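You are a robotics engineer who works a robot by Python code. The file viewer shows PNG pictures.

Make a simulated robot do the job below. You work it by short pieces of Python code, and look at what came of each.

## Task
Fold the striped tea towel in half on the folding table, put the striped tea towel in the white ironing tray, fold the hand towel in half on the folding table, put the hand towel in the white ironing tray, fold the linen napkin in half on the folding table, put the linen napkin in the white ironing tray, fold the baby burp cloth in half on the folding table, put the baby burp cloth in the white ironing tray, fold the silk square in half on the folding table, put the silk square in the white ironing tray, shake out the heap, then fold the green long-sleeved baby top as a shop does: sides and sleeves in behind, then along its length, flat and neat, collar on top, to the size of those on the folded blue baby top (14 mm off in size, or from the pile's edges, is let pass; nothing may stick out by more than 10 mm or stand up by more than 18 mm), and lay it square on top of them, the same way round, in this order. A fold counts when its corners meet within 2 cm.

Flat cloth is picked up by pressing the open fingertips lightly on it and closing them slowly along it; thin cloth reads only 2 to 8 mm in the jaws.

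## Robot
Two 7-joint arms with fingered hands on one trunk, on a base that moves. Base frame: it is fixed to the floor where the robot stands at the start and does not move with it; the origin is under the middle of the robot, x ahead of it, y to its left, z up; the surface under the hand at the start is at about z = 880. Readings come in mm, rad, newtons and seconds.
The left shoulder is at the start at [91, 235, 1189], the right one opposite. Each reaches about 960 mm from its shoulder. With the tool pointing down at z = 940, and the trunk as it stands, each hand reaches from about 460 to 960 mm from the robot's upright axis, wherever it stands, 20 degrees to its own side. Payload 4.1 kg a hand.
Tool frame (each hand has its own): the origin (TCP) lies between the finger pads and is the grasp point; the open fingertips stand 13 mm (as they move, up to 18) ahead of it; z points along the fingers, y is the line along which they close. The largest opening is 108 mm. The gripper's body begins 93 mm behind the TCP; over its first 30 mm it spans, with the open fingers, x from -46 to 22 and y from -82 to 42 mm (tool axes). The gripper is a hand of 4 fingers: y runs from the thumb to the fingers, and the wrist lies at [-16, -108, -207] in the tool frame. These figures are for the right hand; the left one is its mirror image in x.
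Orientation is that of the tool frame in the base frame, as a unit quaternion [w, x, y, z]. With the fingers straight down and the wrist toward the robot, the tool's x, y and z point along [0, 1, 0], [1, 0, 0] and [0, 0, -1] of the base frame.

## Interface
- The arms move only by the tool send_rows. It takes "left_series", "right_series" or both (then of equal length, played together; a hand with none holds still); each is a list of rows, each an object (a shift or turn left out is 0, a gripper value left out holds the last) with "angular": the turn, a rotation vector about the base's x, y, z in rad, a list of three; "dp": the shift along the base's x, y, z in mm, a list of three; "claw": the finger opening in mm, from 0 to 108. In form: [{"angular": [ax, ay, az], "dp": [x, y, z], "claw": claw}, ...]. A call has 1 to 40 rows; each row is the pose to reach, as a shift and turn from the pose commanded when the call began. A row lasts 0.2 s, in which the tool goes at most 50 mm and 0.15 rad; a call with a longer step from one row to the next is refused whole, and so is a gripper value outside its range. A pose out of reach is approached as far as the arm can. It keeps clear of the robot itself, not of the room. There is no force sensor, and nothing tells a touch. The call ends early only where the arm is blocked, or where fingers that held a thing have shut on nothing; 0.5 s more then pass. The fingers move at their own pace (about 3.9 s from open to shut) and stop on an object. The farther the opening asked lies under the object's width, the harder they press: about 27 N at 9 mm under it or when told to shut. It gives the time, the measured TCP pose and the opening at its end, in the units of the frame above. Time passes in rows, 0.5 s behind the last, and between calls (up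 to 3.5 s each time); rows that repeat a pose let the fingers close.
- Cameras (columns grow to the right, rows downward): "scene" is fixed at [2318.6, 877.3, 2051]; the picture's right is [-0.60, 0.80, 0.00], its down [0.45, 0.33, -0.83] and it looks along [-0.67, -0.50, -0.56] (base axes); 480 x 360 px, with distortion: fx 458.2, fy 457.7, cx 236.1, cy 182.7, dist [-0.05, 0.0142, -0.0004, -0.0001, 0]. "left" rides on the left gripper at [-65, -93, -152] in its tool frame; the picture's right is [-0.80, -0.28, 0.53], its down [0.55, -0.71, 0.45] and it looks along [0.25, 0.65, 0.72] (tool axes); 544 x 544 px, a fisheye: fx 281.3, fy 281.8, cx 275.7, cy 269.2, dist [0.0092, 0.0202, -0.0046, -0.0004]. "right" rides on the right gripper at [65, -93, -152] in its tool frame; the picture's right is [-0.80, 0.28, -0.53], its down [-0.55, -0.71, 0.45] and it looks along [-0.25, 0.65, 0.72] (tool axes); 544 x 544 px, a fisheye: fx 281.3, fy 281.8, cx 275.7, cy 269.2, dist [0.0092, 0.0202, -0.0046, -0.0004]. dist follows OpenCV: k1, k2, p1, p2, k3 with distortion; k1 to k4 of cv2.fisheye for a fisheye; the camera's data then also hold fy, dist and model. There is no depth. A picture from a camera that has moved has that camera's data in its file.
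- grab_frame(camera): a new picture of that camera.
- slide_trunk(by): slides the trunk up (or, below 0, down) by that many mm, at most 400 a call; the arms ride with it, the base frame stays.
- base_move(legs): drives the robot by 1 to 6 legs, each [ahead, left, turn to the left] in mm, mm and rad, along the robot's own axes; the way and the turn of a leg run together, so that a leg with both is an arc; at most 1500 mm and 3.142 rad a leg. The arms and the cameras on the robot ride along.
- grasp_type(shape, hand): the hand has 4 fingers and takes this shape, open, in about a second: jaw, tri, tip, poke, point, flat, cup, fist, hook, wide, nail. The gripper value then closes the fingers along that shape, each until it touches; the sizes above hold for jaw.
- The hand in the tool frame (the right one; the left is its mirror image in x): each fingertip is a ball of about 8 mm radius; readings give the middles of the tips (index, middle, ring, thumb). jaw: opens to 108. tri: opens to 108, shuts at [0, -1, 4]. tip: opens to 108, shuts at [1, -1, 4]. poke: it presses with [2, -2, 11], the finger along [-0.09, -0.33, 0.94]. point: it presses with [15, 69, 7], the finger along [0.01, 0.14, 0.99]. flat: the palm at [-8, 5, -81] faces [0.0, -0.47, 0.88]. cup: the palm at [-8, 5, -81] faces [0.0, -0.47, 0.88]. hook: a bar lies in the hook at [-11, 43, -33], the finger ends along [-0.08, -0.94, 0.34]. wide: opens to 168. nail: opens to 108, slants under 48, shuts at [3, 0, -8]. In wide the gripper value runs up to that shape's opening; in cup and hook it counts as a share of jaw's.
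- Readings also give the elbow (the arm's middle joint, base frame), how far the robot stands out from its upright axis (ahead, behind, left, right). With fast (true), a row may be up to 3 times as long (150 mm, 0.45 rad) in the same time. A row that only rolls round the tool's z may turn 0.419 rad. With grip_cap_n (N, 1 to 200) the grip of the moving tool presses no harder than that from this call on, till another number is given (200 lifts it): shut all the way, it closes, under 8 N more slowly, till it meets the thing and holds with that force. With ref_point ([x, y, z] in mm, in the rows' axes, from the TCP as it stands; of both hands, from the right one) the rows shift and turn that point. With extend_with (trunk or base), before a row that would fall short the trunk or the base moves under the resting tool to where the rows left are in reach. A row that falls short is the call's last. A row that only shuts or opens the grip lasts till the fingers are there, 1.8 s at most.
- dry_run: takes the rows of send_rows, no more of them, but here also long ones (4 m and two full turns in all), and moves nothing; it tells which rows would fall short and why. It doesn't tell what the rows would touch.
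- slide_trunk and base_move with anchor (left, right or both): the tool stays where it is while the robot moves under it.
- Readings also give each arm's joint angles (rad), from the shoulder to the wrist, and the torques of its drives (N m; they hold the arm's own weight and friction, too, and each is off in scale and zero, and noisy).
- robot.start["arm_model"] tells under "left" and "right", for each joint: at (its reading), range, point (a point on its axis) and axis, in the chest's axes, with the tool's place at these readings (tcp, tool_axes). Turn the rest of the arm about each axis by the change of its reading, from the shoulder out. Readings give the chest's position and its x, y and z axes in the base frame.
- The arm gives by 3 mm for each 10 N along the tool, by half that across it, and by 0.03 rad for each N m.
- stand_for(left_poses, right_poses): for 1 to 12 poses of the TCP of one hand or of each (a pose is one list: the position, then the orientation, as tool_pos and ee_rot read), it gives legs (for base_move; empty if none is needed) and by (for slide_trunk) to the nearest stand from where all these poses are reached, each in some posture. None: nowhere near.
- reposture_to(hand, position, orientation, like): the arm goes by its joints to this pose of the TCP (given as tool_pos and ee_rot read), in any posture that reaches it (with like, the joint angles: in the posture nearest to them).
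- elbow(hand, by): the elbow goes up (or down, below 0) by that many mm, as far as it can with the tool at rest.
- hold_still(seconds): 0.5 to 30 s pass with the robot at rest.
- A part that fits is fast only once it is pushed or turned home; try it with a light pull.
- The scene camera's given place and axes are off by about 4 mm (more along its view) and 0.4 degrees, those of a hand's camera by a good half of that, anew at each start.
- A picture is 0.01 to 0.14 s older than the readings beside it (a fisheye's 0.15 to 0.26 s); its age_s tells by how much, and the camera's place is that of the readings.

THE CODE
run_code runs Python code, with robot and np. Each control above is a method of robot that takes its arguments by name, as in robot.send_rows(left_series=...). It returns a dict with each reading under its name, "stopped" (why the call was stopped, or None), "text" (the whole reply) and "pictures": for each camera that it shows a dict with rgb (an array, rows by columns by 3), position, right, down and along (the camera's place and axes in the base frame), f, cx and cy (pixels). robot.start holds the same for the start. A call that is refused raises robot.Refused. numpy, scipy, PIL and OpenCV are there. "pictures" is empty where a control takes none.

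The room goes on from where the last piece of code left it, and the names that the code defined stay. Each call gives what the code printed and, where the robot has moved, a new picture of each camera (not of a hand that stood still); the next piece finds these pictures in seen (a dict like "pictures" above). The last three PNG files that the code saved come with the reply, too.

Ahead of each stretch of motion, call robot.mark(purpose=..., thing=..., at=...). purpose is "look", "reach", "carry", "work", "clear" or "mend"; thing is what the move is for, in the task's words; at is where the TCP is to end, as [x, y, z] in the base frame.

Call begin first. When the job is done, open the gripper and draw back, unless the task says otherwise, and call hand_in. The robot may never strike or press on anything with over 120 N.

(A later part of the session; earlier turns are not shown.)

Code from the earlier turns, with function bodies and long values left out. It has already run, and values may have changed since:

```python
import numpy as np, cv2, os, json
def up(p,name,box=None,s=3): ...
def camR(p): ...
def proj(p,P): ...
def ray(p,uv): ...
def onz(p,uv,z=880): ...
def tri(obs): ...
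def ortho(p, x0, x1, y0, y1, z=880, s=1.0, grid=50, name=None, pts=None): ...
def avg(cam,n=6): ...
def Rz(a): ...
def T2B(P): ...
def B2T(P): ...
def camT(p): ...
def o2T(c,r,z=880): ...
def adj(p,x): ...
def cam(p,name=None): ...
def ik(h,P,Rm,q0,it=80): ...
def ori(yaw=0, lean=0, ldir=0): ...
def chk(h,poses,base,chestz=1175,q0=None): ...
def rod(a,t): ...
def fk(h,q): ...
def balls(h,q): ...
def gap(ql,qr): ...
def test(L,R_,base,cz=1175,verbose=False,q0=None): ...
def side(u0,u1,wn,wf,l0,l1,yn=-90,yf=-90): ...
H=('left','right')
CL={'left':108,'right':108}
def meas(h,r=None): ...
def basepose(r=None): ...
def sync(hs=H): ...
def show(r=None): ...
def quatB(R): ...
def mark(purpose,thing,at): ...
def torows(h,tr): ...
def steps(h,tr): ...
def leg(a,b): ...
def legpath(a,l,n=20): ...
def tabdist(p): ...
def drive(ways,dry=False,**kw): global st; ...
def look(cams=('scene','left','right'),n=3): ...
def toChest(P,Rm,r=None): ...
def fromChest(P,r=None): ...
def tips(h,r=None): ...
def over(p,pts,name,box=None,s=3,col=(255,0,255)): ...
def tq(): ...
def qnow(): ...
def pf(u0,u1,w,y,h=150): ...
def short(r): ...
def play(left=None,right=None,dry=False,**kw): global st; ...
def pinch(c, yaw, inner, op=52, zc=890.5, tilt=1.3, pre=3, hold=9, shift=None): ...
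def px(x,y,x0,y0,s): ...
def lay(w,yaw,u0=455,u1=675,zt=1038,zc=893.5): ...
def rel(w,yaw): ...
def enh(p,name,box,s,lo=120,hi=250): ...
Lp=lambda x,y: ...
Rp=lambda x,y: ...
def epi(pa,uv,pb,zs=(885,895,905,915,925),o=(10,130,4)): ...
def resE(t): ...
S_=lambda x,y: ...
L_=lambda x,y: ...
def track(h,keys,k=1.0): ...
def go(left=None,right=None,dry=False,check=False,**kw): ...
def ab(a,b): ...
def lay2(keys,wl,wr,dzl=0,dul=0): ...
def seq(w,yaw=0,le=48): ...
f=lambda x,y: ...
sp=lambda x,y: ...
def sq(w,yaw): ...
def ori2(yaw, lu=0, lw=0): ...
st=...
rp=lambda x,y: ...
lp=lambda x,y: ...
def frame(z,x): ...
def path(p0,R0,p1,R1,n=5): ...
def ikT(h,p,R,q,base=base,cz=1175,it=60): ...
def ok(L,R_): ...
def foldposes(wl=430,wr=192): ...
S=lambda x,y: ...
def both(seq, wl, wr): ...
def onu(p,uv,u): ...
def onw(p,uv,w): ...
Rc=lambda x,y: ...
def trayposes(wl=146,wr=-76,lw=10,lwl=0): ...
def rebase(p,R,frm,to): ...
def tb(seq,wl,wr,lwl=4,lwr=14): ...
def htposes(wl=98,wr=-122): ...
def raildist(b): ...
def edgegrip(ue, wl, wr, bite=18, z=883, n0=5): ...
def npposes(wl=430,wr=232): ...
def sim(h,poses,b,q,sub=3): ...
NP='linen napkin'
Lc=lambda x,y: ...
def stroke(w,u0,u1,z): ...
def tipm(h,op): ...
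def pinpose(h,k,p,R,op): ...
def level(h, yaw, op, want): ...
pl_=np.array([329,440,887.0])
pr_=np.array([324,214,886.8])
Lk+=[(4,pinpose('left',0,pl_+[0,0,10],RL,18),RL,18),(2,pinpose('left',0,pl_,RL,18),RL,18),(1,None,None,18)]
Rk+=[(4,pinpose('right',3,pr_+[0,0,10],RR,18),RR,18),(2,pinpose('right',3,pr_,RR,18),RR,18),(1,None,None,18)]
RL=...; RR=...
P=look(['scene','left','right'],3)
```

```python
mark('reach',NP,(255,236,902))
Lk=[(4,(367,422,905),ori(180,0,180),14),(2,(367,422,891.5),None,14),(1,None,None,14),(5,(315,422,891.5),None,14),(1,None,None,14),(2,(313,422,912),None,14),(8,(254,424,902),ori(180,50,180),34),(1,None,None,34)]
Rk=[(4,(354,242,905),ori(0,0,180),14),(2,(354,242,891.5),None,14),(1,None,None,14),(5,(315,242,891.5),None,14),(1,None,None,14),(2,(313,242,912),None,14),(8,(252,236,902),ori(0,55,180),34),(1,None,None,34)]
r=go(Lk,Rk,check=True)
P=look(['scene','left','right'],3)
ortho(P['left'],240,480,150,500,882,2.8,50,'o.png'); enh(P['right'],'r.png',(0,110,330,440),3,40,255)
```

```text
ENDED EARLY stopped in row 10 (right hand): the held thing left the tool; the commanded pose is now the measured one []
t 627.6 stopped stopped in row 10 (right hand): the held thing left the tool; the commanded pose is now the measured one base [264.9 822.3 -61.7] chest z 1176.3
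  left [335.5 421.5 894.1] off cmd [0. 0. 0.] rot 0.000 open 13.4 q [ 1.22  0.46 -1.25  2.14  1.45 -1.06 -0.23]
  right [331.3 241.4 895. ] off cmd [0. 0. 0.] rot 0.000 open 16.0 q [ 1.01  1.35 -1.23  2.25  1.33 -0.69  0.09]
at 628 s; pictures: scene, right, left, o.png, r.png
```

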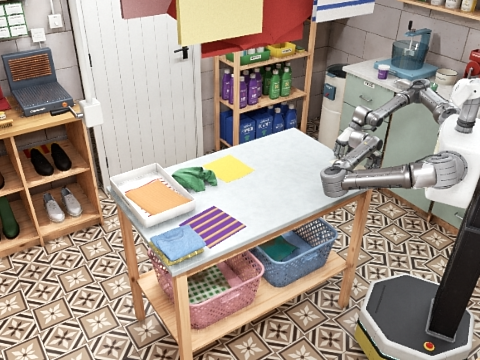

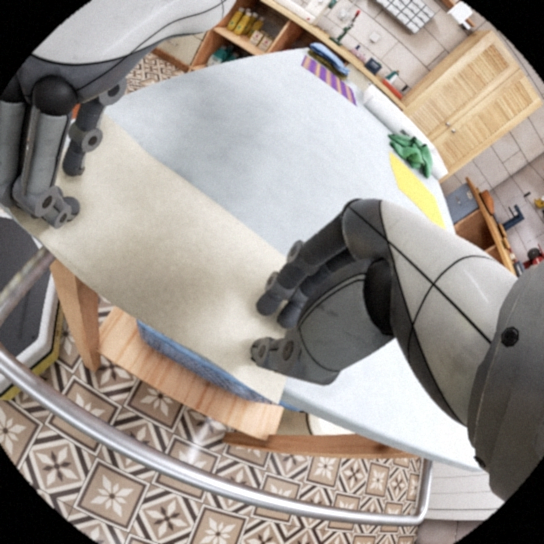

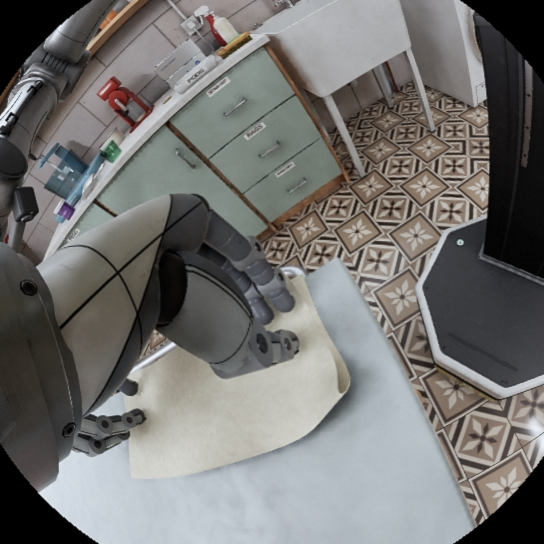

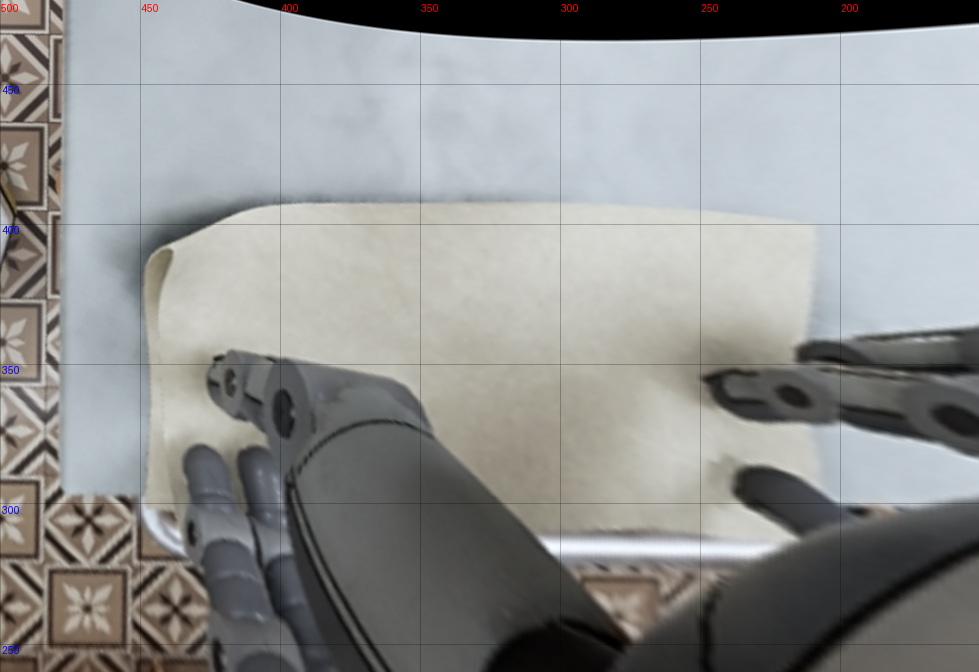

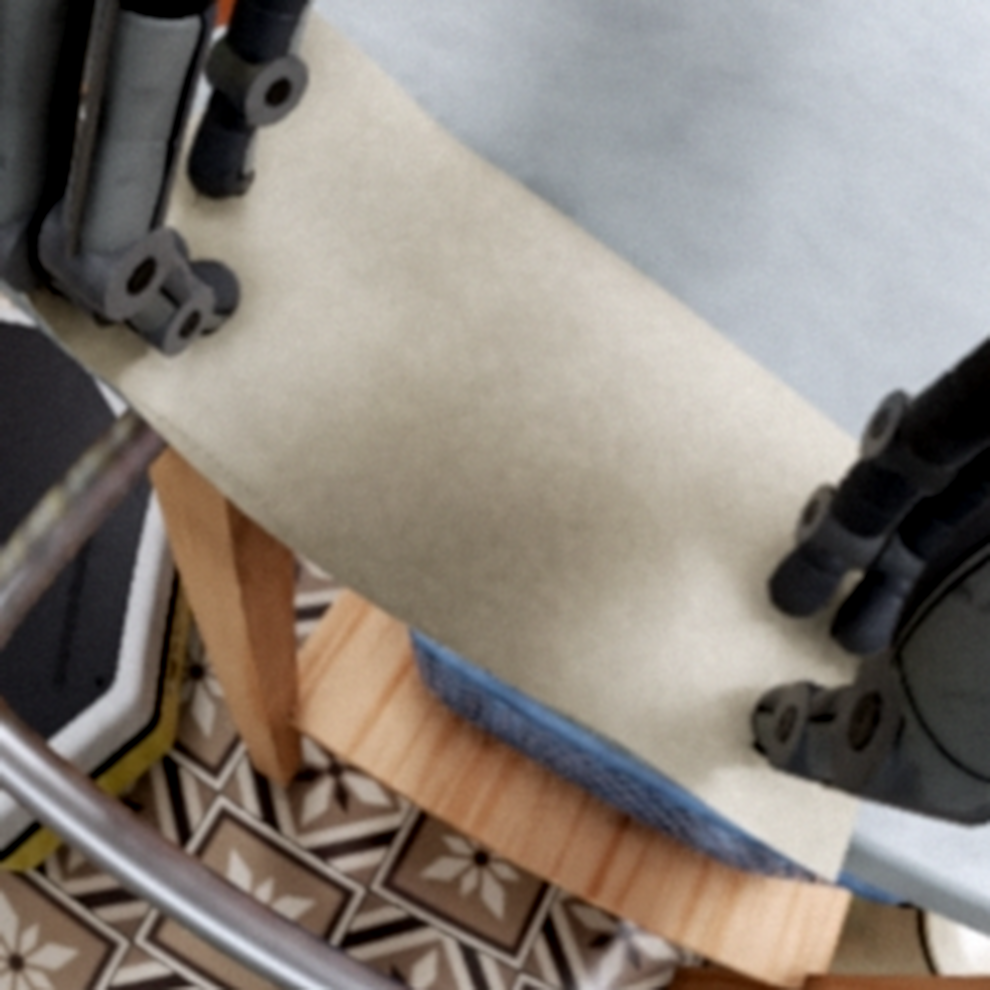

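```python
import inspect
P=look()
up(P['left'],'l.png',s=2); up(P['right'],'r.png',s=2); up(P['scene'],'s.png',s=2)
show()
```

```text
t 627.6 stopped stopped in row 10 (right hand): the held thing left the tool; the commanded pose is now the measured one base [264.9 822.3 -61.7] chest z 1176.3
  left [335.5 421.5 894.1] off cmd [0. 0. 0.] rot 0.000 open 13.4 q [ 1.22  0.46 -1.25  2.14  1.45 -1.06 -0.23]
  right [331.3 241.4 895. ] off cmd [0. 0. 0.] rot 0.000 open 16.0 q [ 1.01  1.35 -1.23  2.25  1.33 -0.69  0.09]
at 628 s; pictures: l.png, r.png, s.png
```

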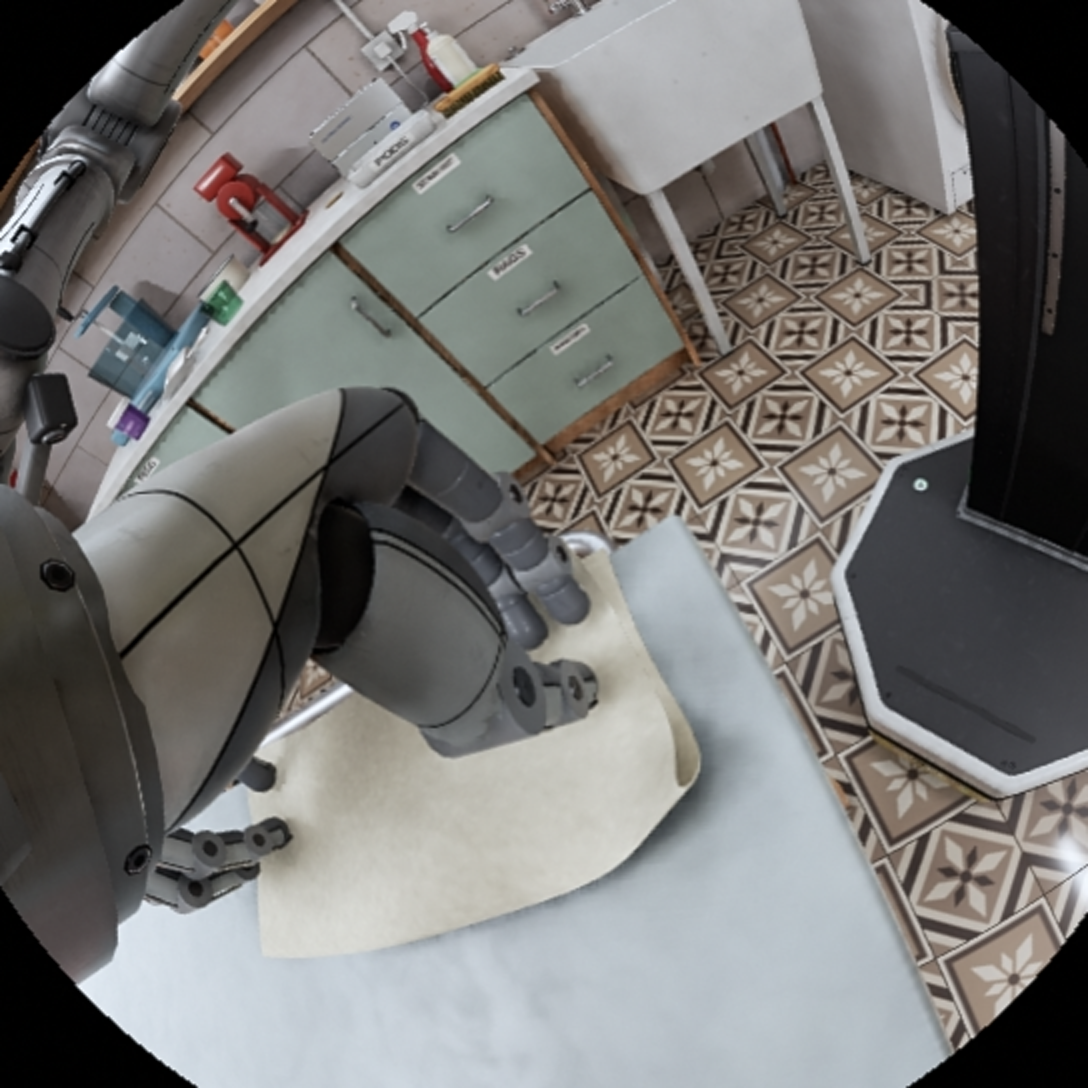

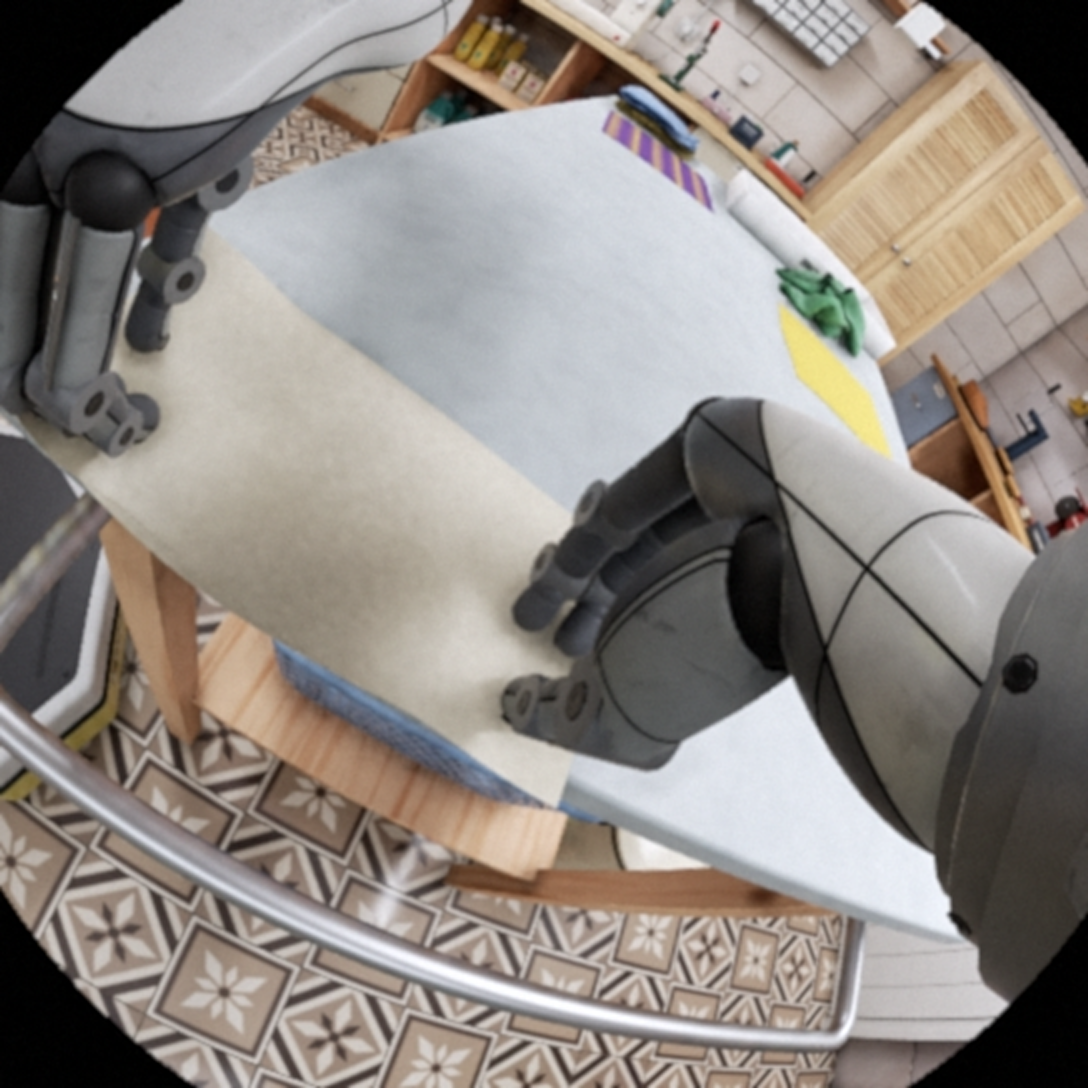

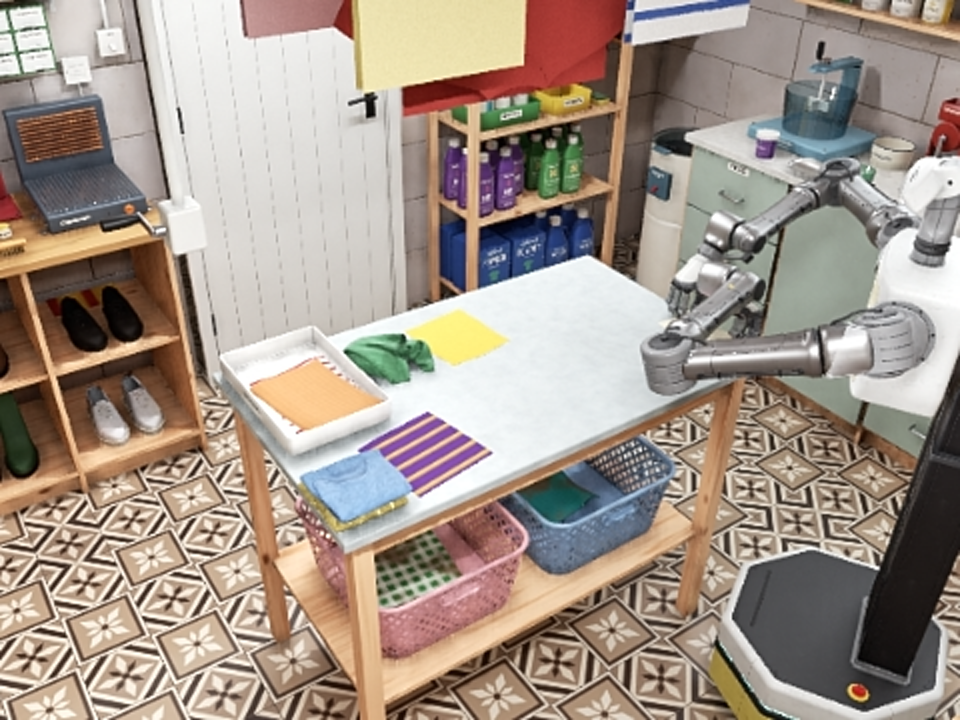

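```python
print(np.round(tips('left'),1)); print(np.round(tips('right'),1))
ortho(P['left'],260,480,180,490,z=882,s=3,grid=20,name='l.png'); ortho(P['right'],260,480,180,490,z=882,s=3,grid=20,name='r.png')
```

```text
[[321.7 430.7 890.6]
 [320.2 411.1 890.1]
 [320.8 393.7 893.5]
 [349.7 421.  890.7]]
[[347.4 249.8 891.1]
 [346.6 231.5 891. ]
 [346.4 212.9 894.3]
 [313.5 241.2 892.2]]
at 628 s; pictures: l.png, r.png
```

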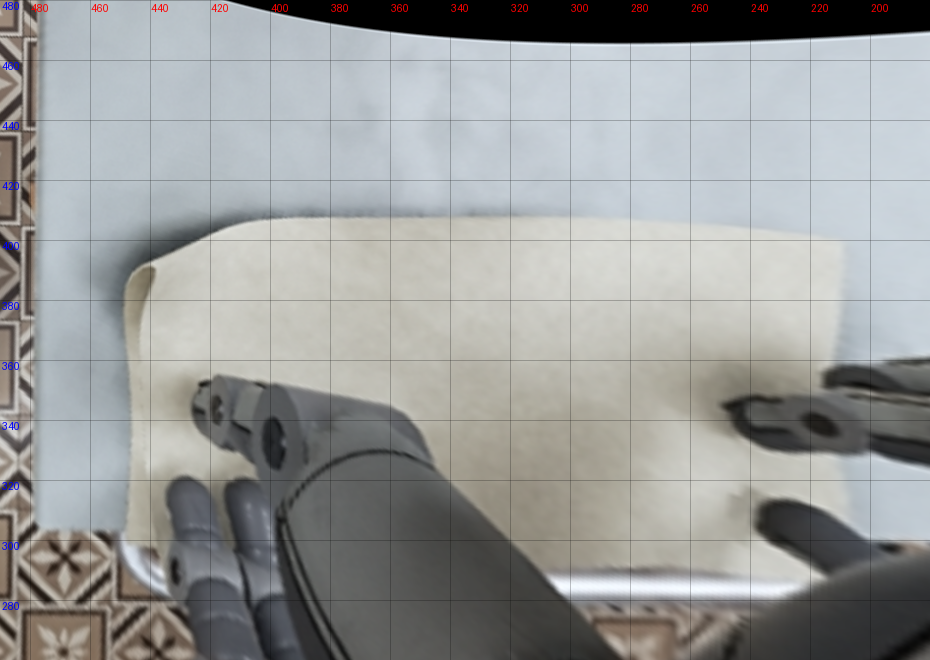

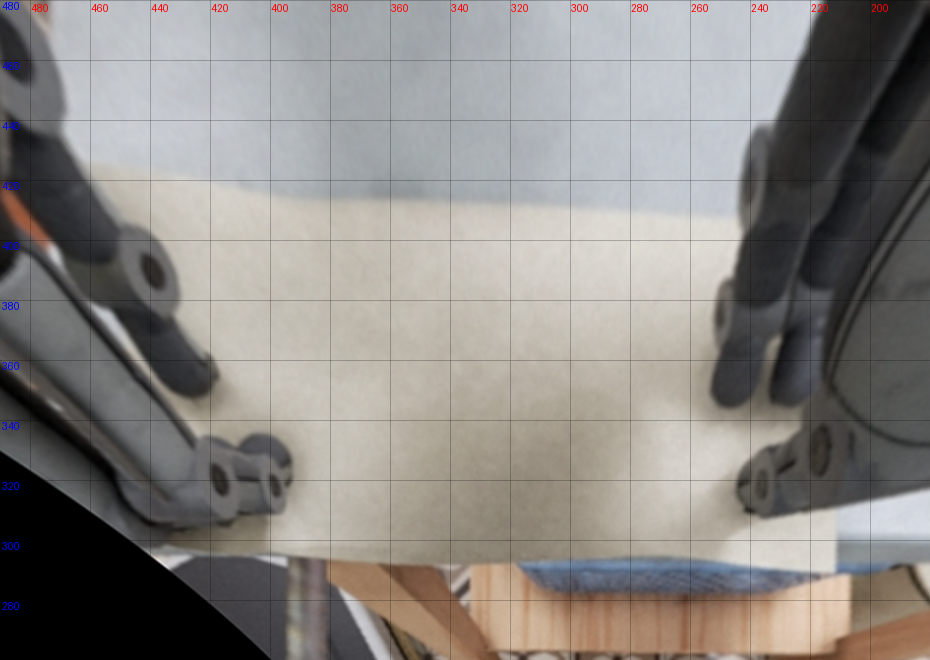

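```python
CL['left']=14; CL['right']=14
L=[(1,(335,421.5,891.5),ori(180,0),14),(3,(316,421.5,891.5),None,14),(1,None,None,14),(2,(313,422,912),None,16),(8,(254,424,902),ori(180,50,180),34)]
R_=[(1,(331,241.4,892),ori(0,0),14),(3,(316,241.4,892),None,14),(1,None,None,14),(2,(313,241,912),None,16),(8,(252,236,902),ori(0,55,180),34)]
print(ok(L,R_))
mark('reach',NP,(254,424,902))
r=go(L,R_,check=True)
P=look()
up(P['left'],'l.png',s=2); up(P['right'],'r.png',s=2)
```

```text
OK
t 632.5 stopped None base [264.9 822.3 -61.7] chest z 1179.4
  left [252.5 424.3 901.8] off cmd [-1.5  0.3 -0.2] rot 0.005 open 33.9 q [ 1.69 -0.14 -1.45  1.73  1.54 -1.6   0.12]
  right [250.7 236.3 901.9] off cmd [-1.3  0.3 -0.1] rot 0.005 open 34.1 q [-0.07  1.05 -0.03  1.93  2.57 -0.77 -1.48]
at 633 s; pictures: scene, right, left, l.png, r.png
```

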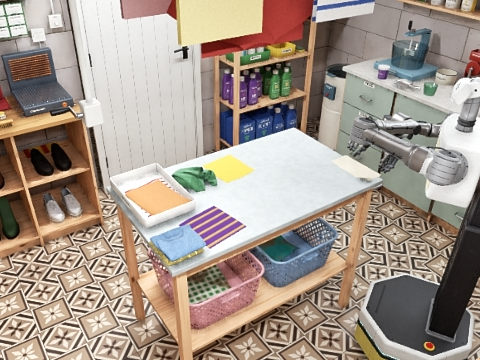

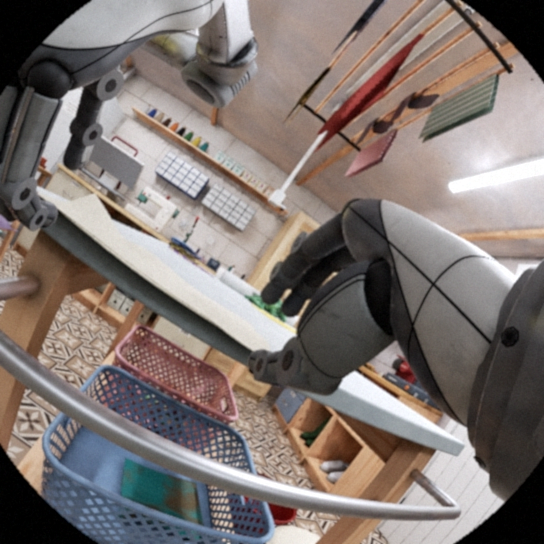

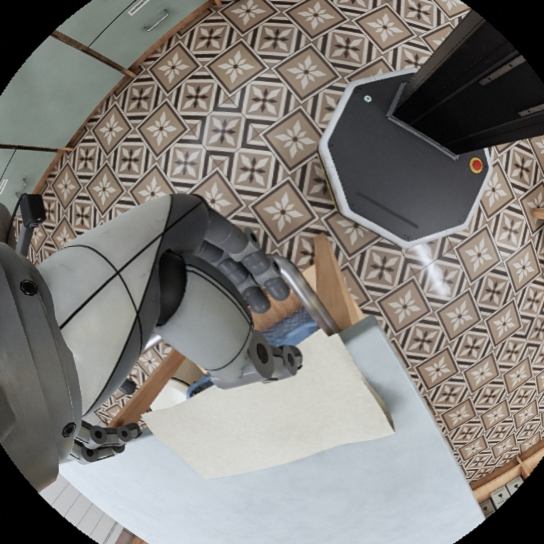

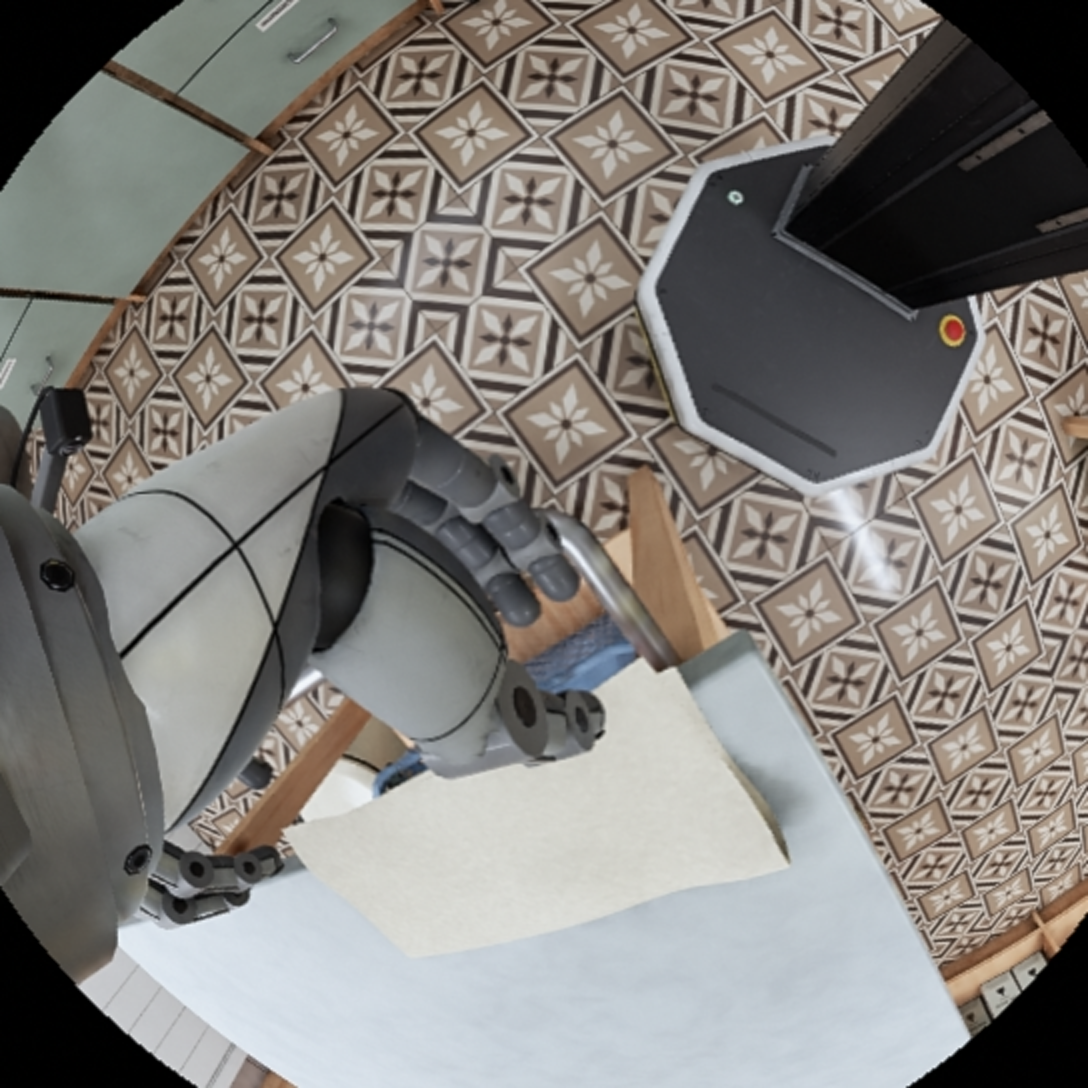

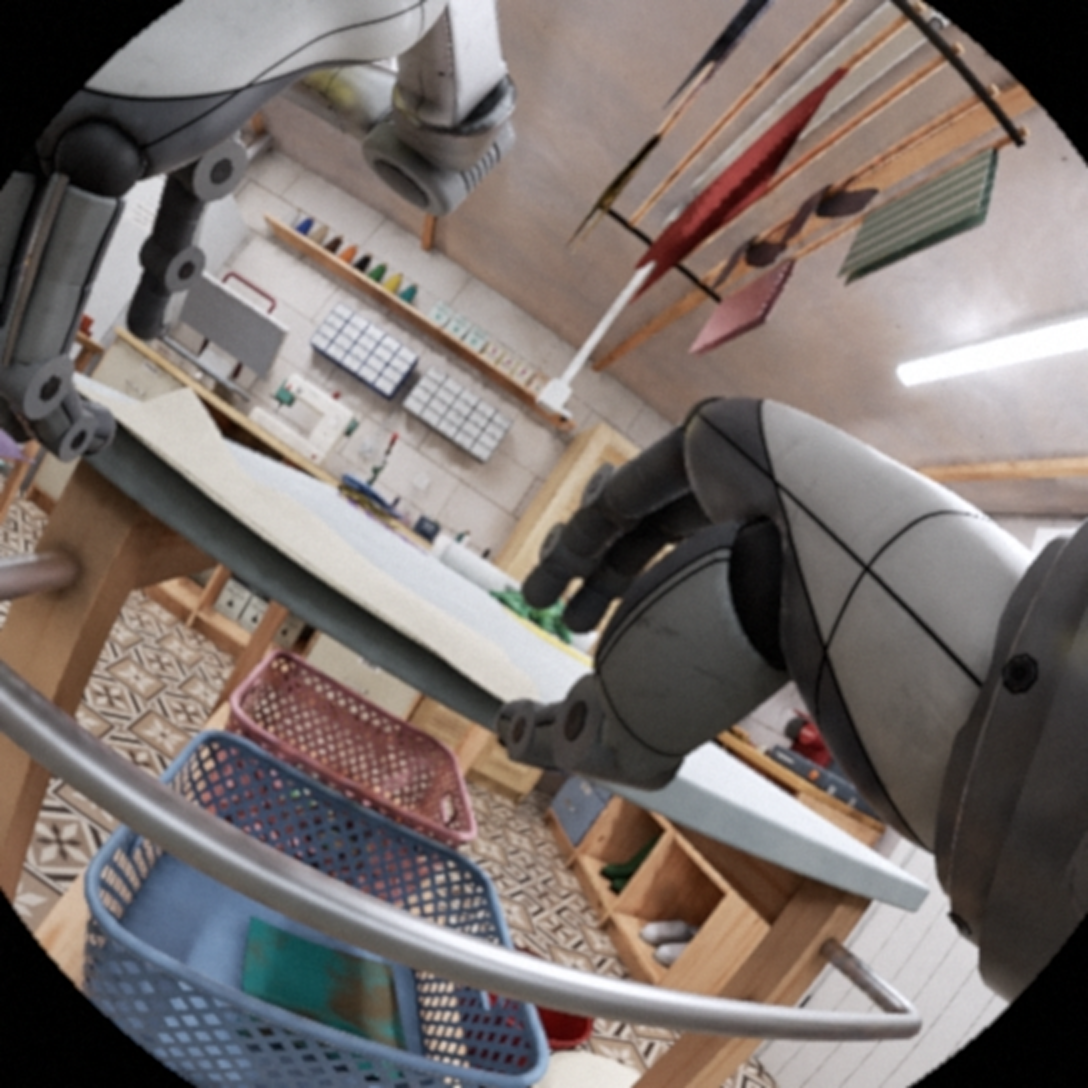

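```python
ortho(P['left'],240,440,180,490,z=881,s=3,grid=20,name='l.png')
enh(P['right'],'r.png',(20,160,320,400),4,lo=60,hi=250)
print(np.round(tips('left'),1)); print(np.round(tips('right'),1))
```

```text
[[239.3 433.  880. ]
 [239.3 414.4 880.6]
 [235.9 395.9 882.1]
 [271.5 422.7 919.3]]
[[268.5 245.2 919.8]
 [268.3 225.6 920.7]
 [266.1 208.4 922.1]
 [238.7 234.4 879.6]]
at 633 s; pictures: l.png, r.png
```

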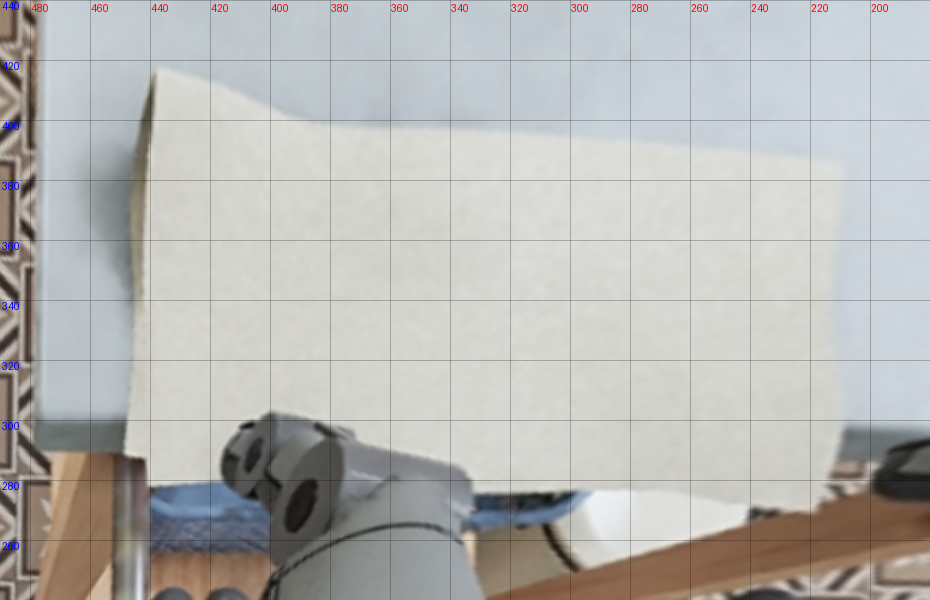

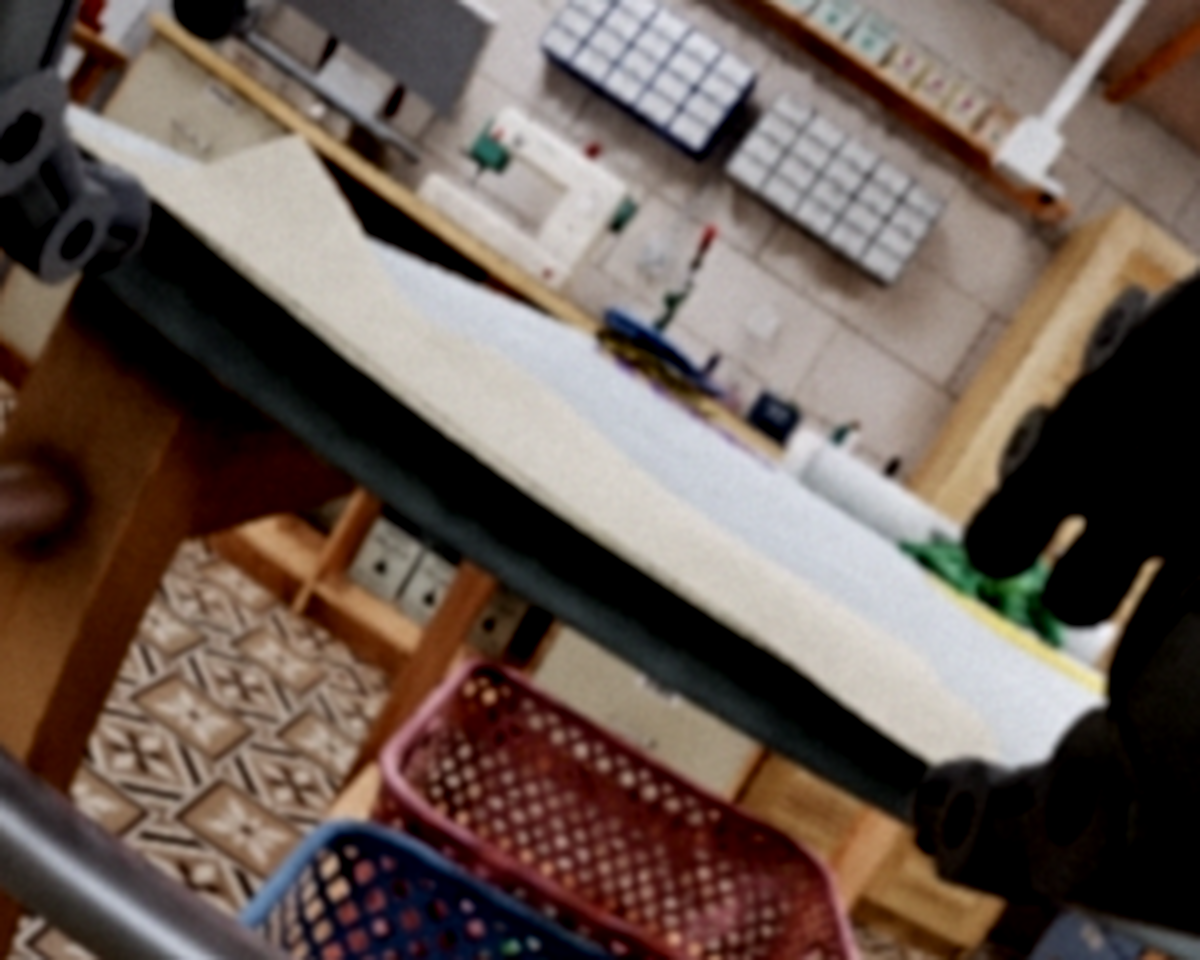

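```python
Lg,Rg=edgegrip((278,270),424,233,bite=19.5); 
Rg=edgegrip((278,272),424,233,bite=19.5)[1]
print(Lg); print(ok(Lg,Rg))
BT=(1178,798,-65)
q0={h:np.array(st[h+'_joint angles']) for h in H}
for wl,wr,lwl,lwr in[(135,-50,4,14),(135,-50,4,8),(135,-50,0,0),(150,-35,4,10)]:
    seq=[(1315,1080,14),(1345,1020,14),(1300,965,12),(1262,930,8),(1255,922,5)]
    Lp=[((u,wl,z),ori2(180,-l,lwl)) for u,z,l in seq]; Rp=[((u,wr,z),ori2(0,-l,lwr)) for u,z,l in seq]
    print(wl,wr,lwl,lwr,test(Lp,Rp,BT,q0=q0))
```

```text
[(2, (267.0, 424, 885), None, 30), (3, (303.0, 424, 881), None, 30), (1, None, None, 30), (1, (302.5, 424, 881), None, 0), (5, (295.0, 424, 884), None, 0), (4, None, None, 0)]
OK
135 -50 4 14 (0, np.float64(0.5), 63)
135 -50 4 8 (0, np.float64(0.5), 72)
135 -50 0 0 (0, np.float64(0.43), 82)
150 -35 4 10 (0, np.float64(0.51), 69)
at 633 s; pictures: scene
```

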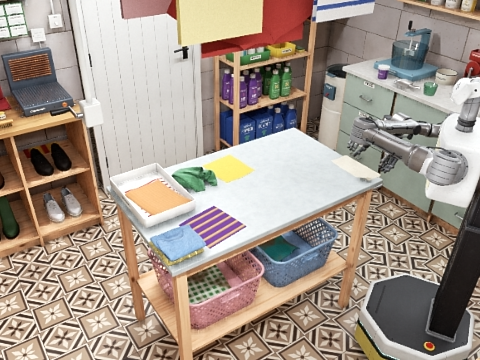

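```python
sync()
mark('reach',NP,(295,424,884))
r=go(Lg,Rg,grip_cap_n=12)
P=look()
up(P['left'],'l.png',(100,250,420,520),4); up(P['right'],'r.png',(0,130,380,440),3)
print(np.round(tips('left'),1)); print(np.round(tips('right'),1))
```

```text
t 638.2 stopped None base [264.9 822.3 -61.7] chest z 1177.5
  left [295.6 424.1 885.5] off cmd [0.6 0.1 1.5] rot 0.005 open 9.3 q [ 1.74 -0.04 -1.56  1.82  1.56 -1.47  0.12]
  right [289.6 233.9 886.5] off cmd [0.6 0.9 2.5] rot 0.005 open 0.0 q [-0.01  0.93 -0.06  1.94  2.4  -0.75 -1.37]
[[290.4 432.6 875.4]
 [288.9 414.  873. ]
 [288.2 396.3 877.5]
 [302.1 425.3 888.5]]
[[299.7 243.  890.3]
 [298.6 224.2 890.7]
 [288.3 207.2 885.6]
 [288.5 234.6 879.4]]
at 638 s; pictures: scene, right, left, l.png, r.png
```

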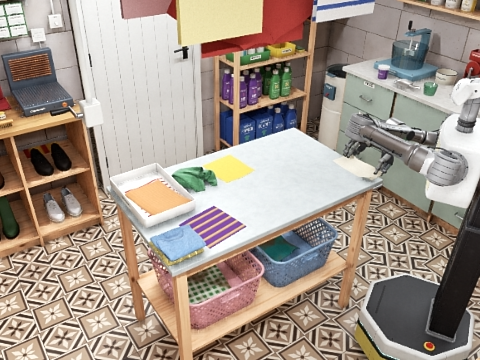

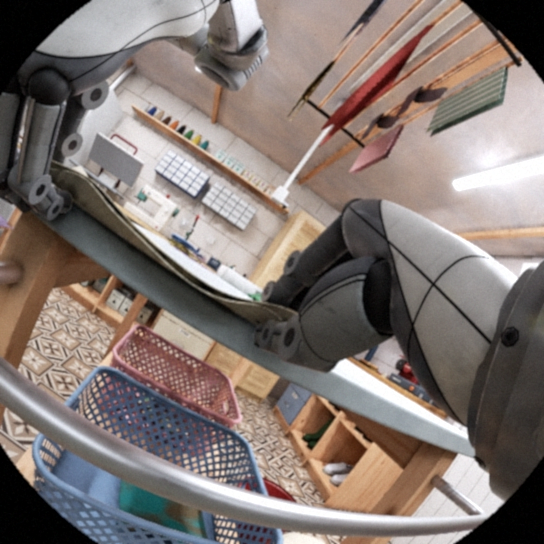

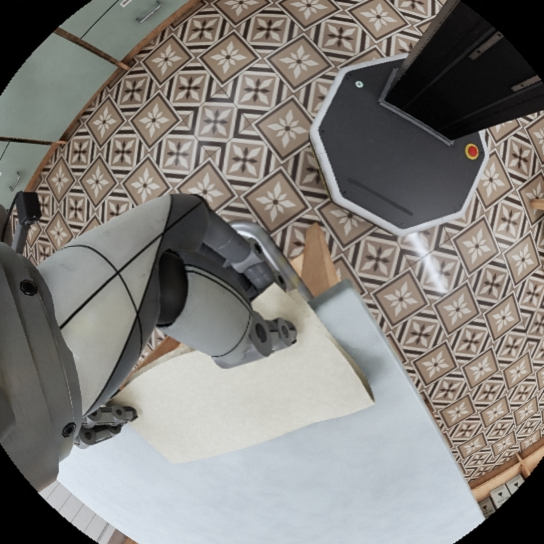

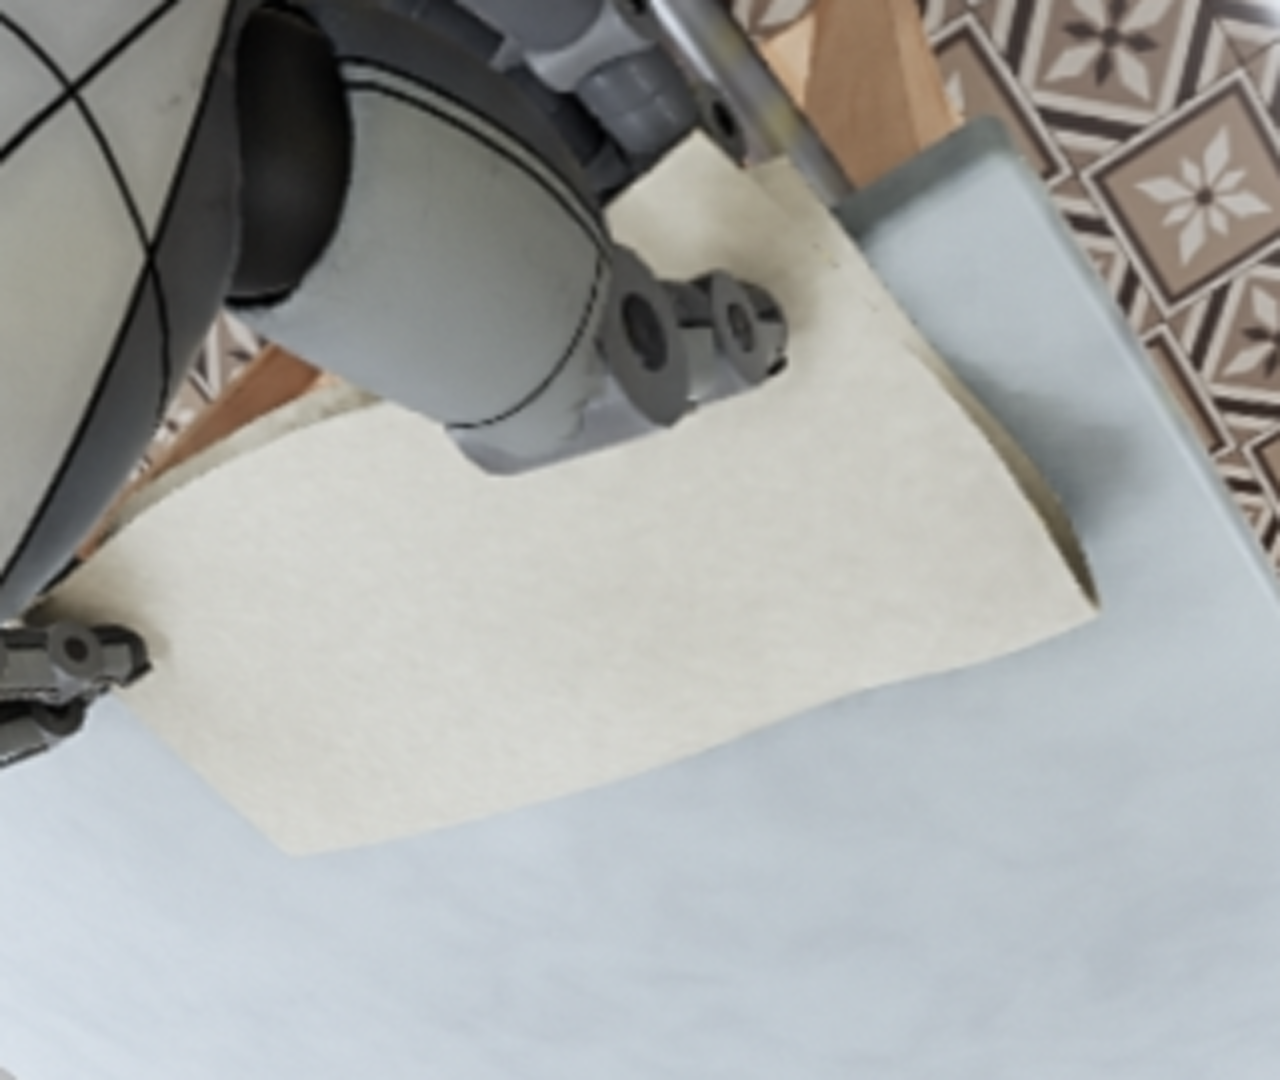

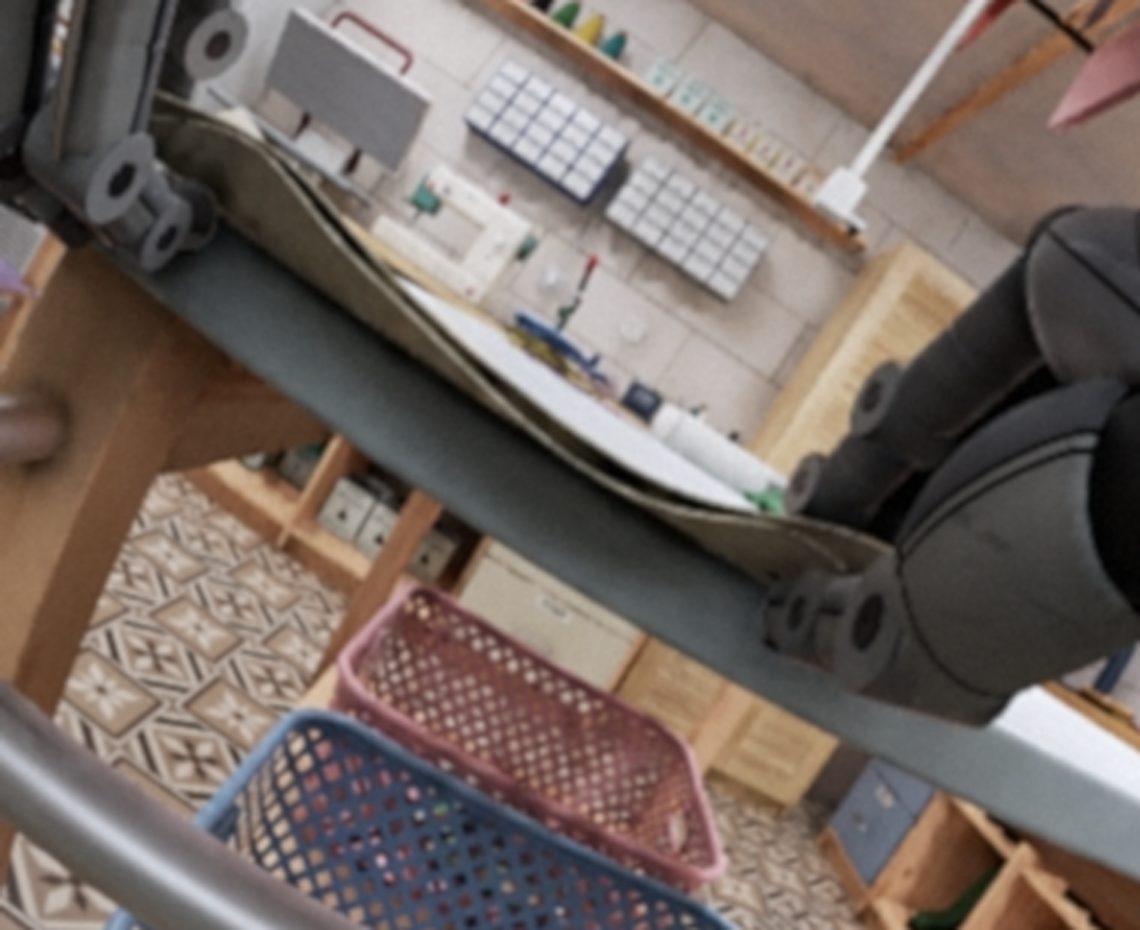

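```python
L=[(2,(294,423,900),None,0),(3,(305,419,955),ori2(180,-42,1),0),(5,(335,405,1030),ori2(180,-25,3),0)]
R_=[(2,(289,235,900),None,0),(3,(301,234,955),ori2(0,-45,3),0),(5,(333,221,1030),ori2(0,-27,8),0)]
mark('carry',NP,(335,405,1030))
r=go(L,R_,check=True)
P=look()
up(P['left'],'l.png',s=2); up(P['right'],'r.png',s=2)
print(np.round(tips('left'),1)); print(np.round(tips('right'),1))
```

```text
t 641.4 stopped None base [264.9 822.3 -61.7] chest z 1174.4
  left [ 337.1  404.9 1029.3] off cmd [ 2.1 -0.1 -0.7] rot 0.005 open 6.4 q [ 1.7   0.37 -1.19  2.07  1.68 -1.37 -0.02]
  right [ 335.1  220.5 1029.4] off cmd [ 2.1 -0.5 -0.6] rot 0.009 open 0.0 q [ 0.86  1.59 -0.94  2.34  1.59 -0.28 -0.18]
[[ 328.1  412.1 1020.1]
 [ 325.8  394.9 1021.3]
 [ 326.6  376.3 1026.4]
 [ 341.7  406.4 1028.7]]
[[ 344.7  229.5 1027.1]
 [ 345.1  211.1 1028.6]
 [ 332.9  194.1 1032.9]
 [ 330.   221.  1023.2]]
at 642 s; pictures: scene, right, left, l.png, r.png
```

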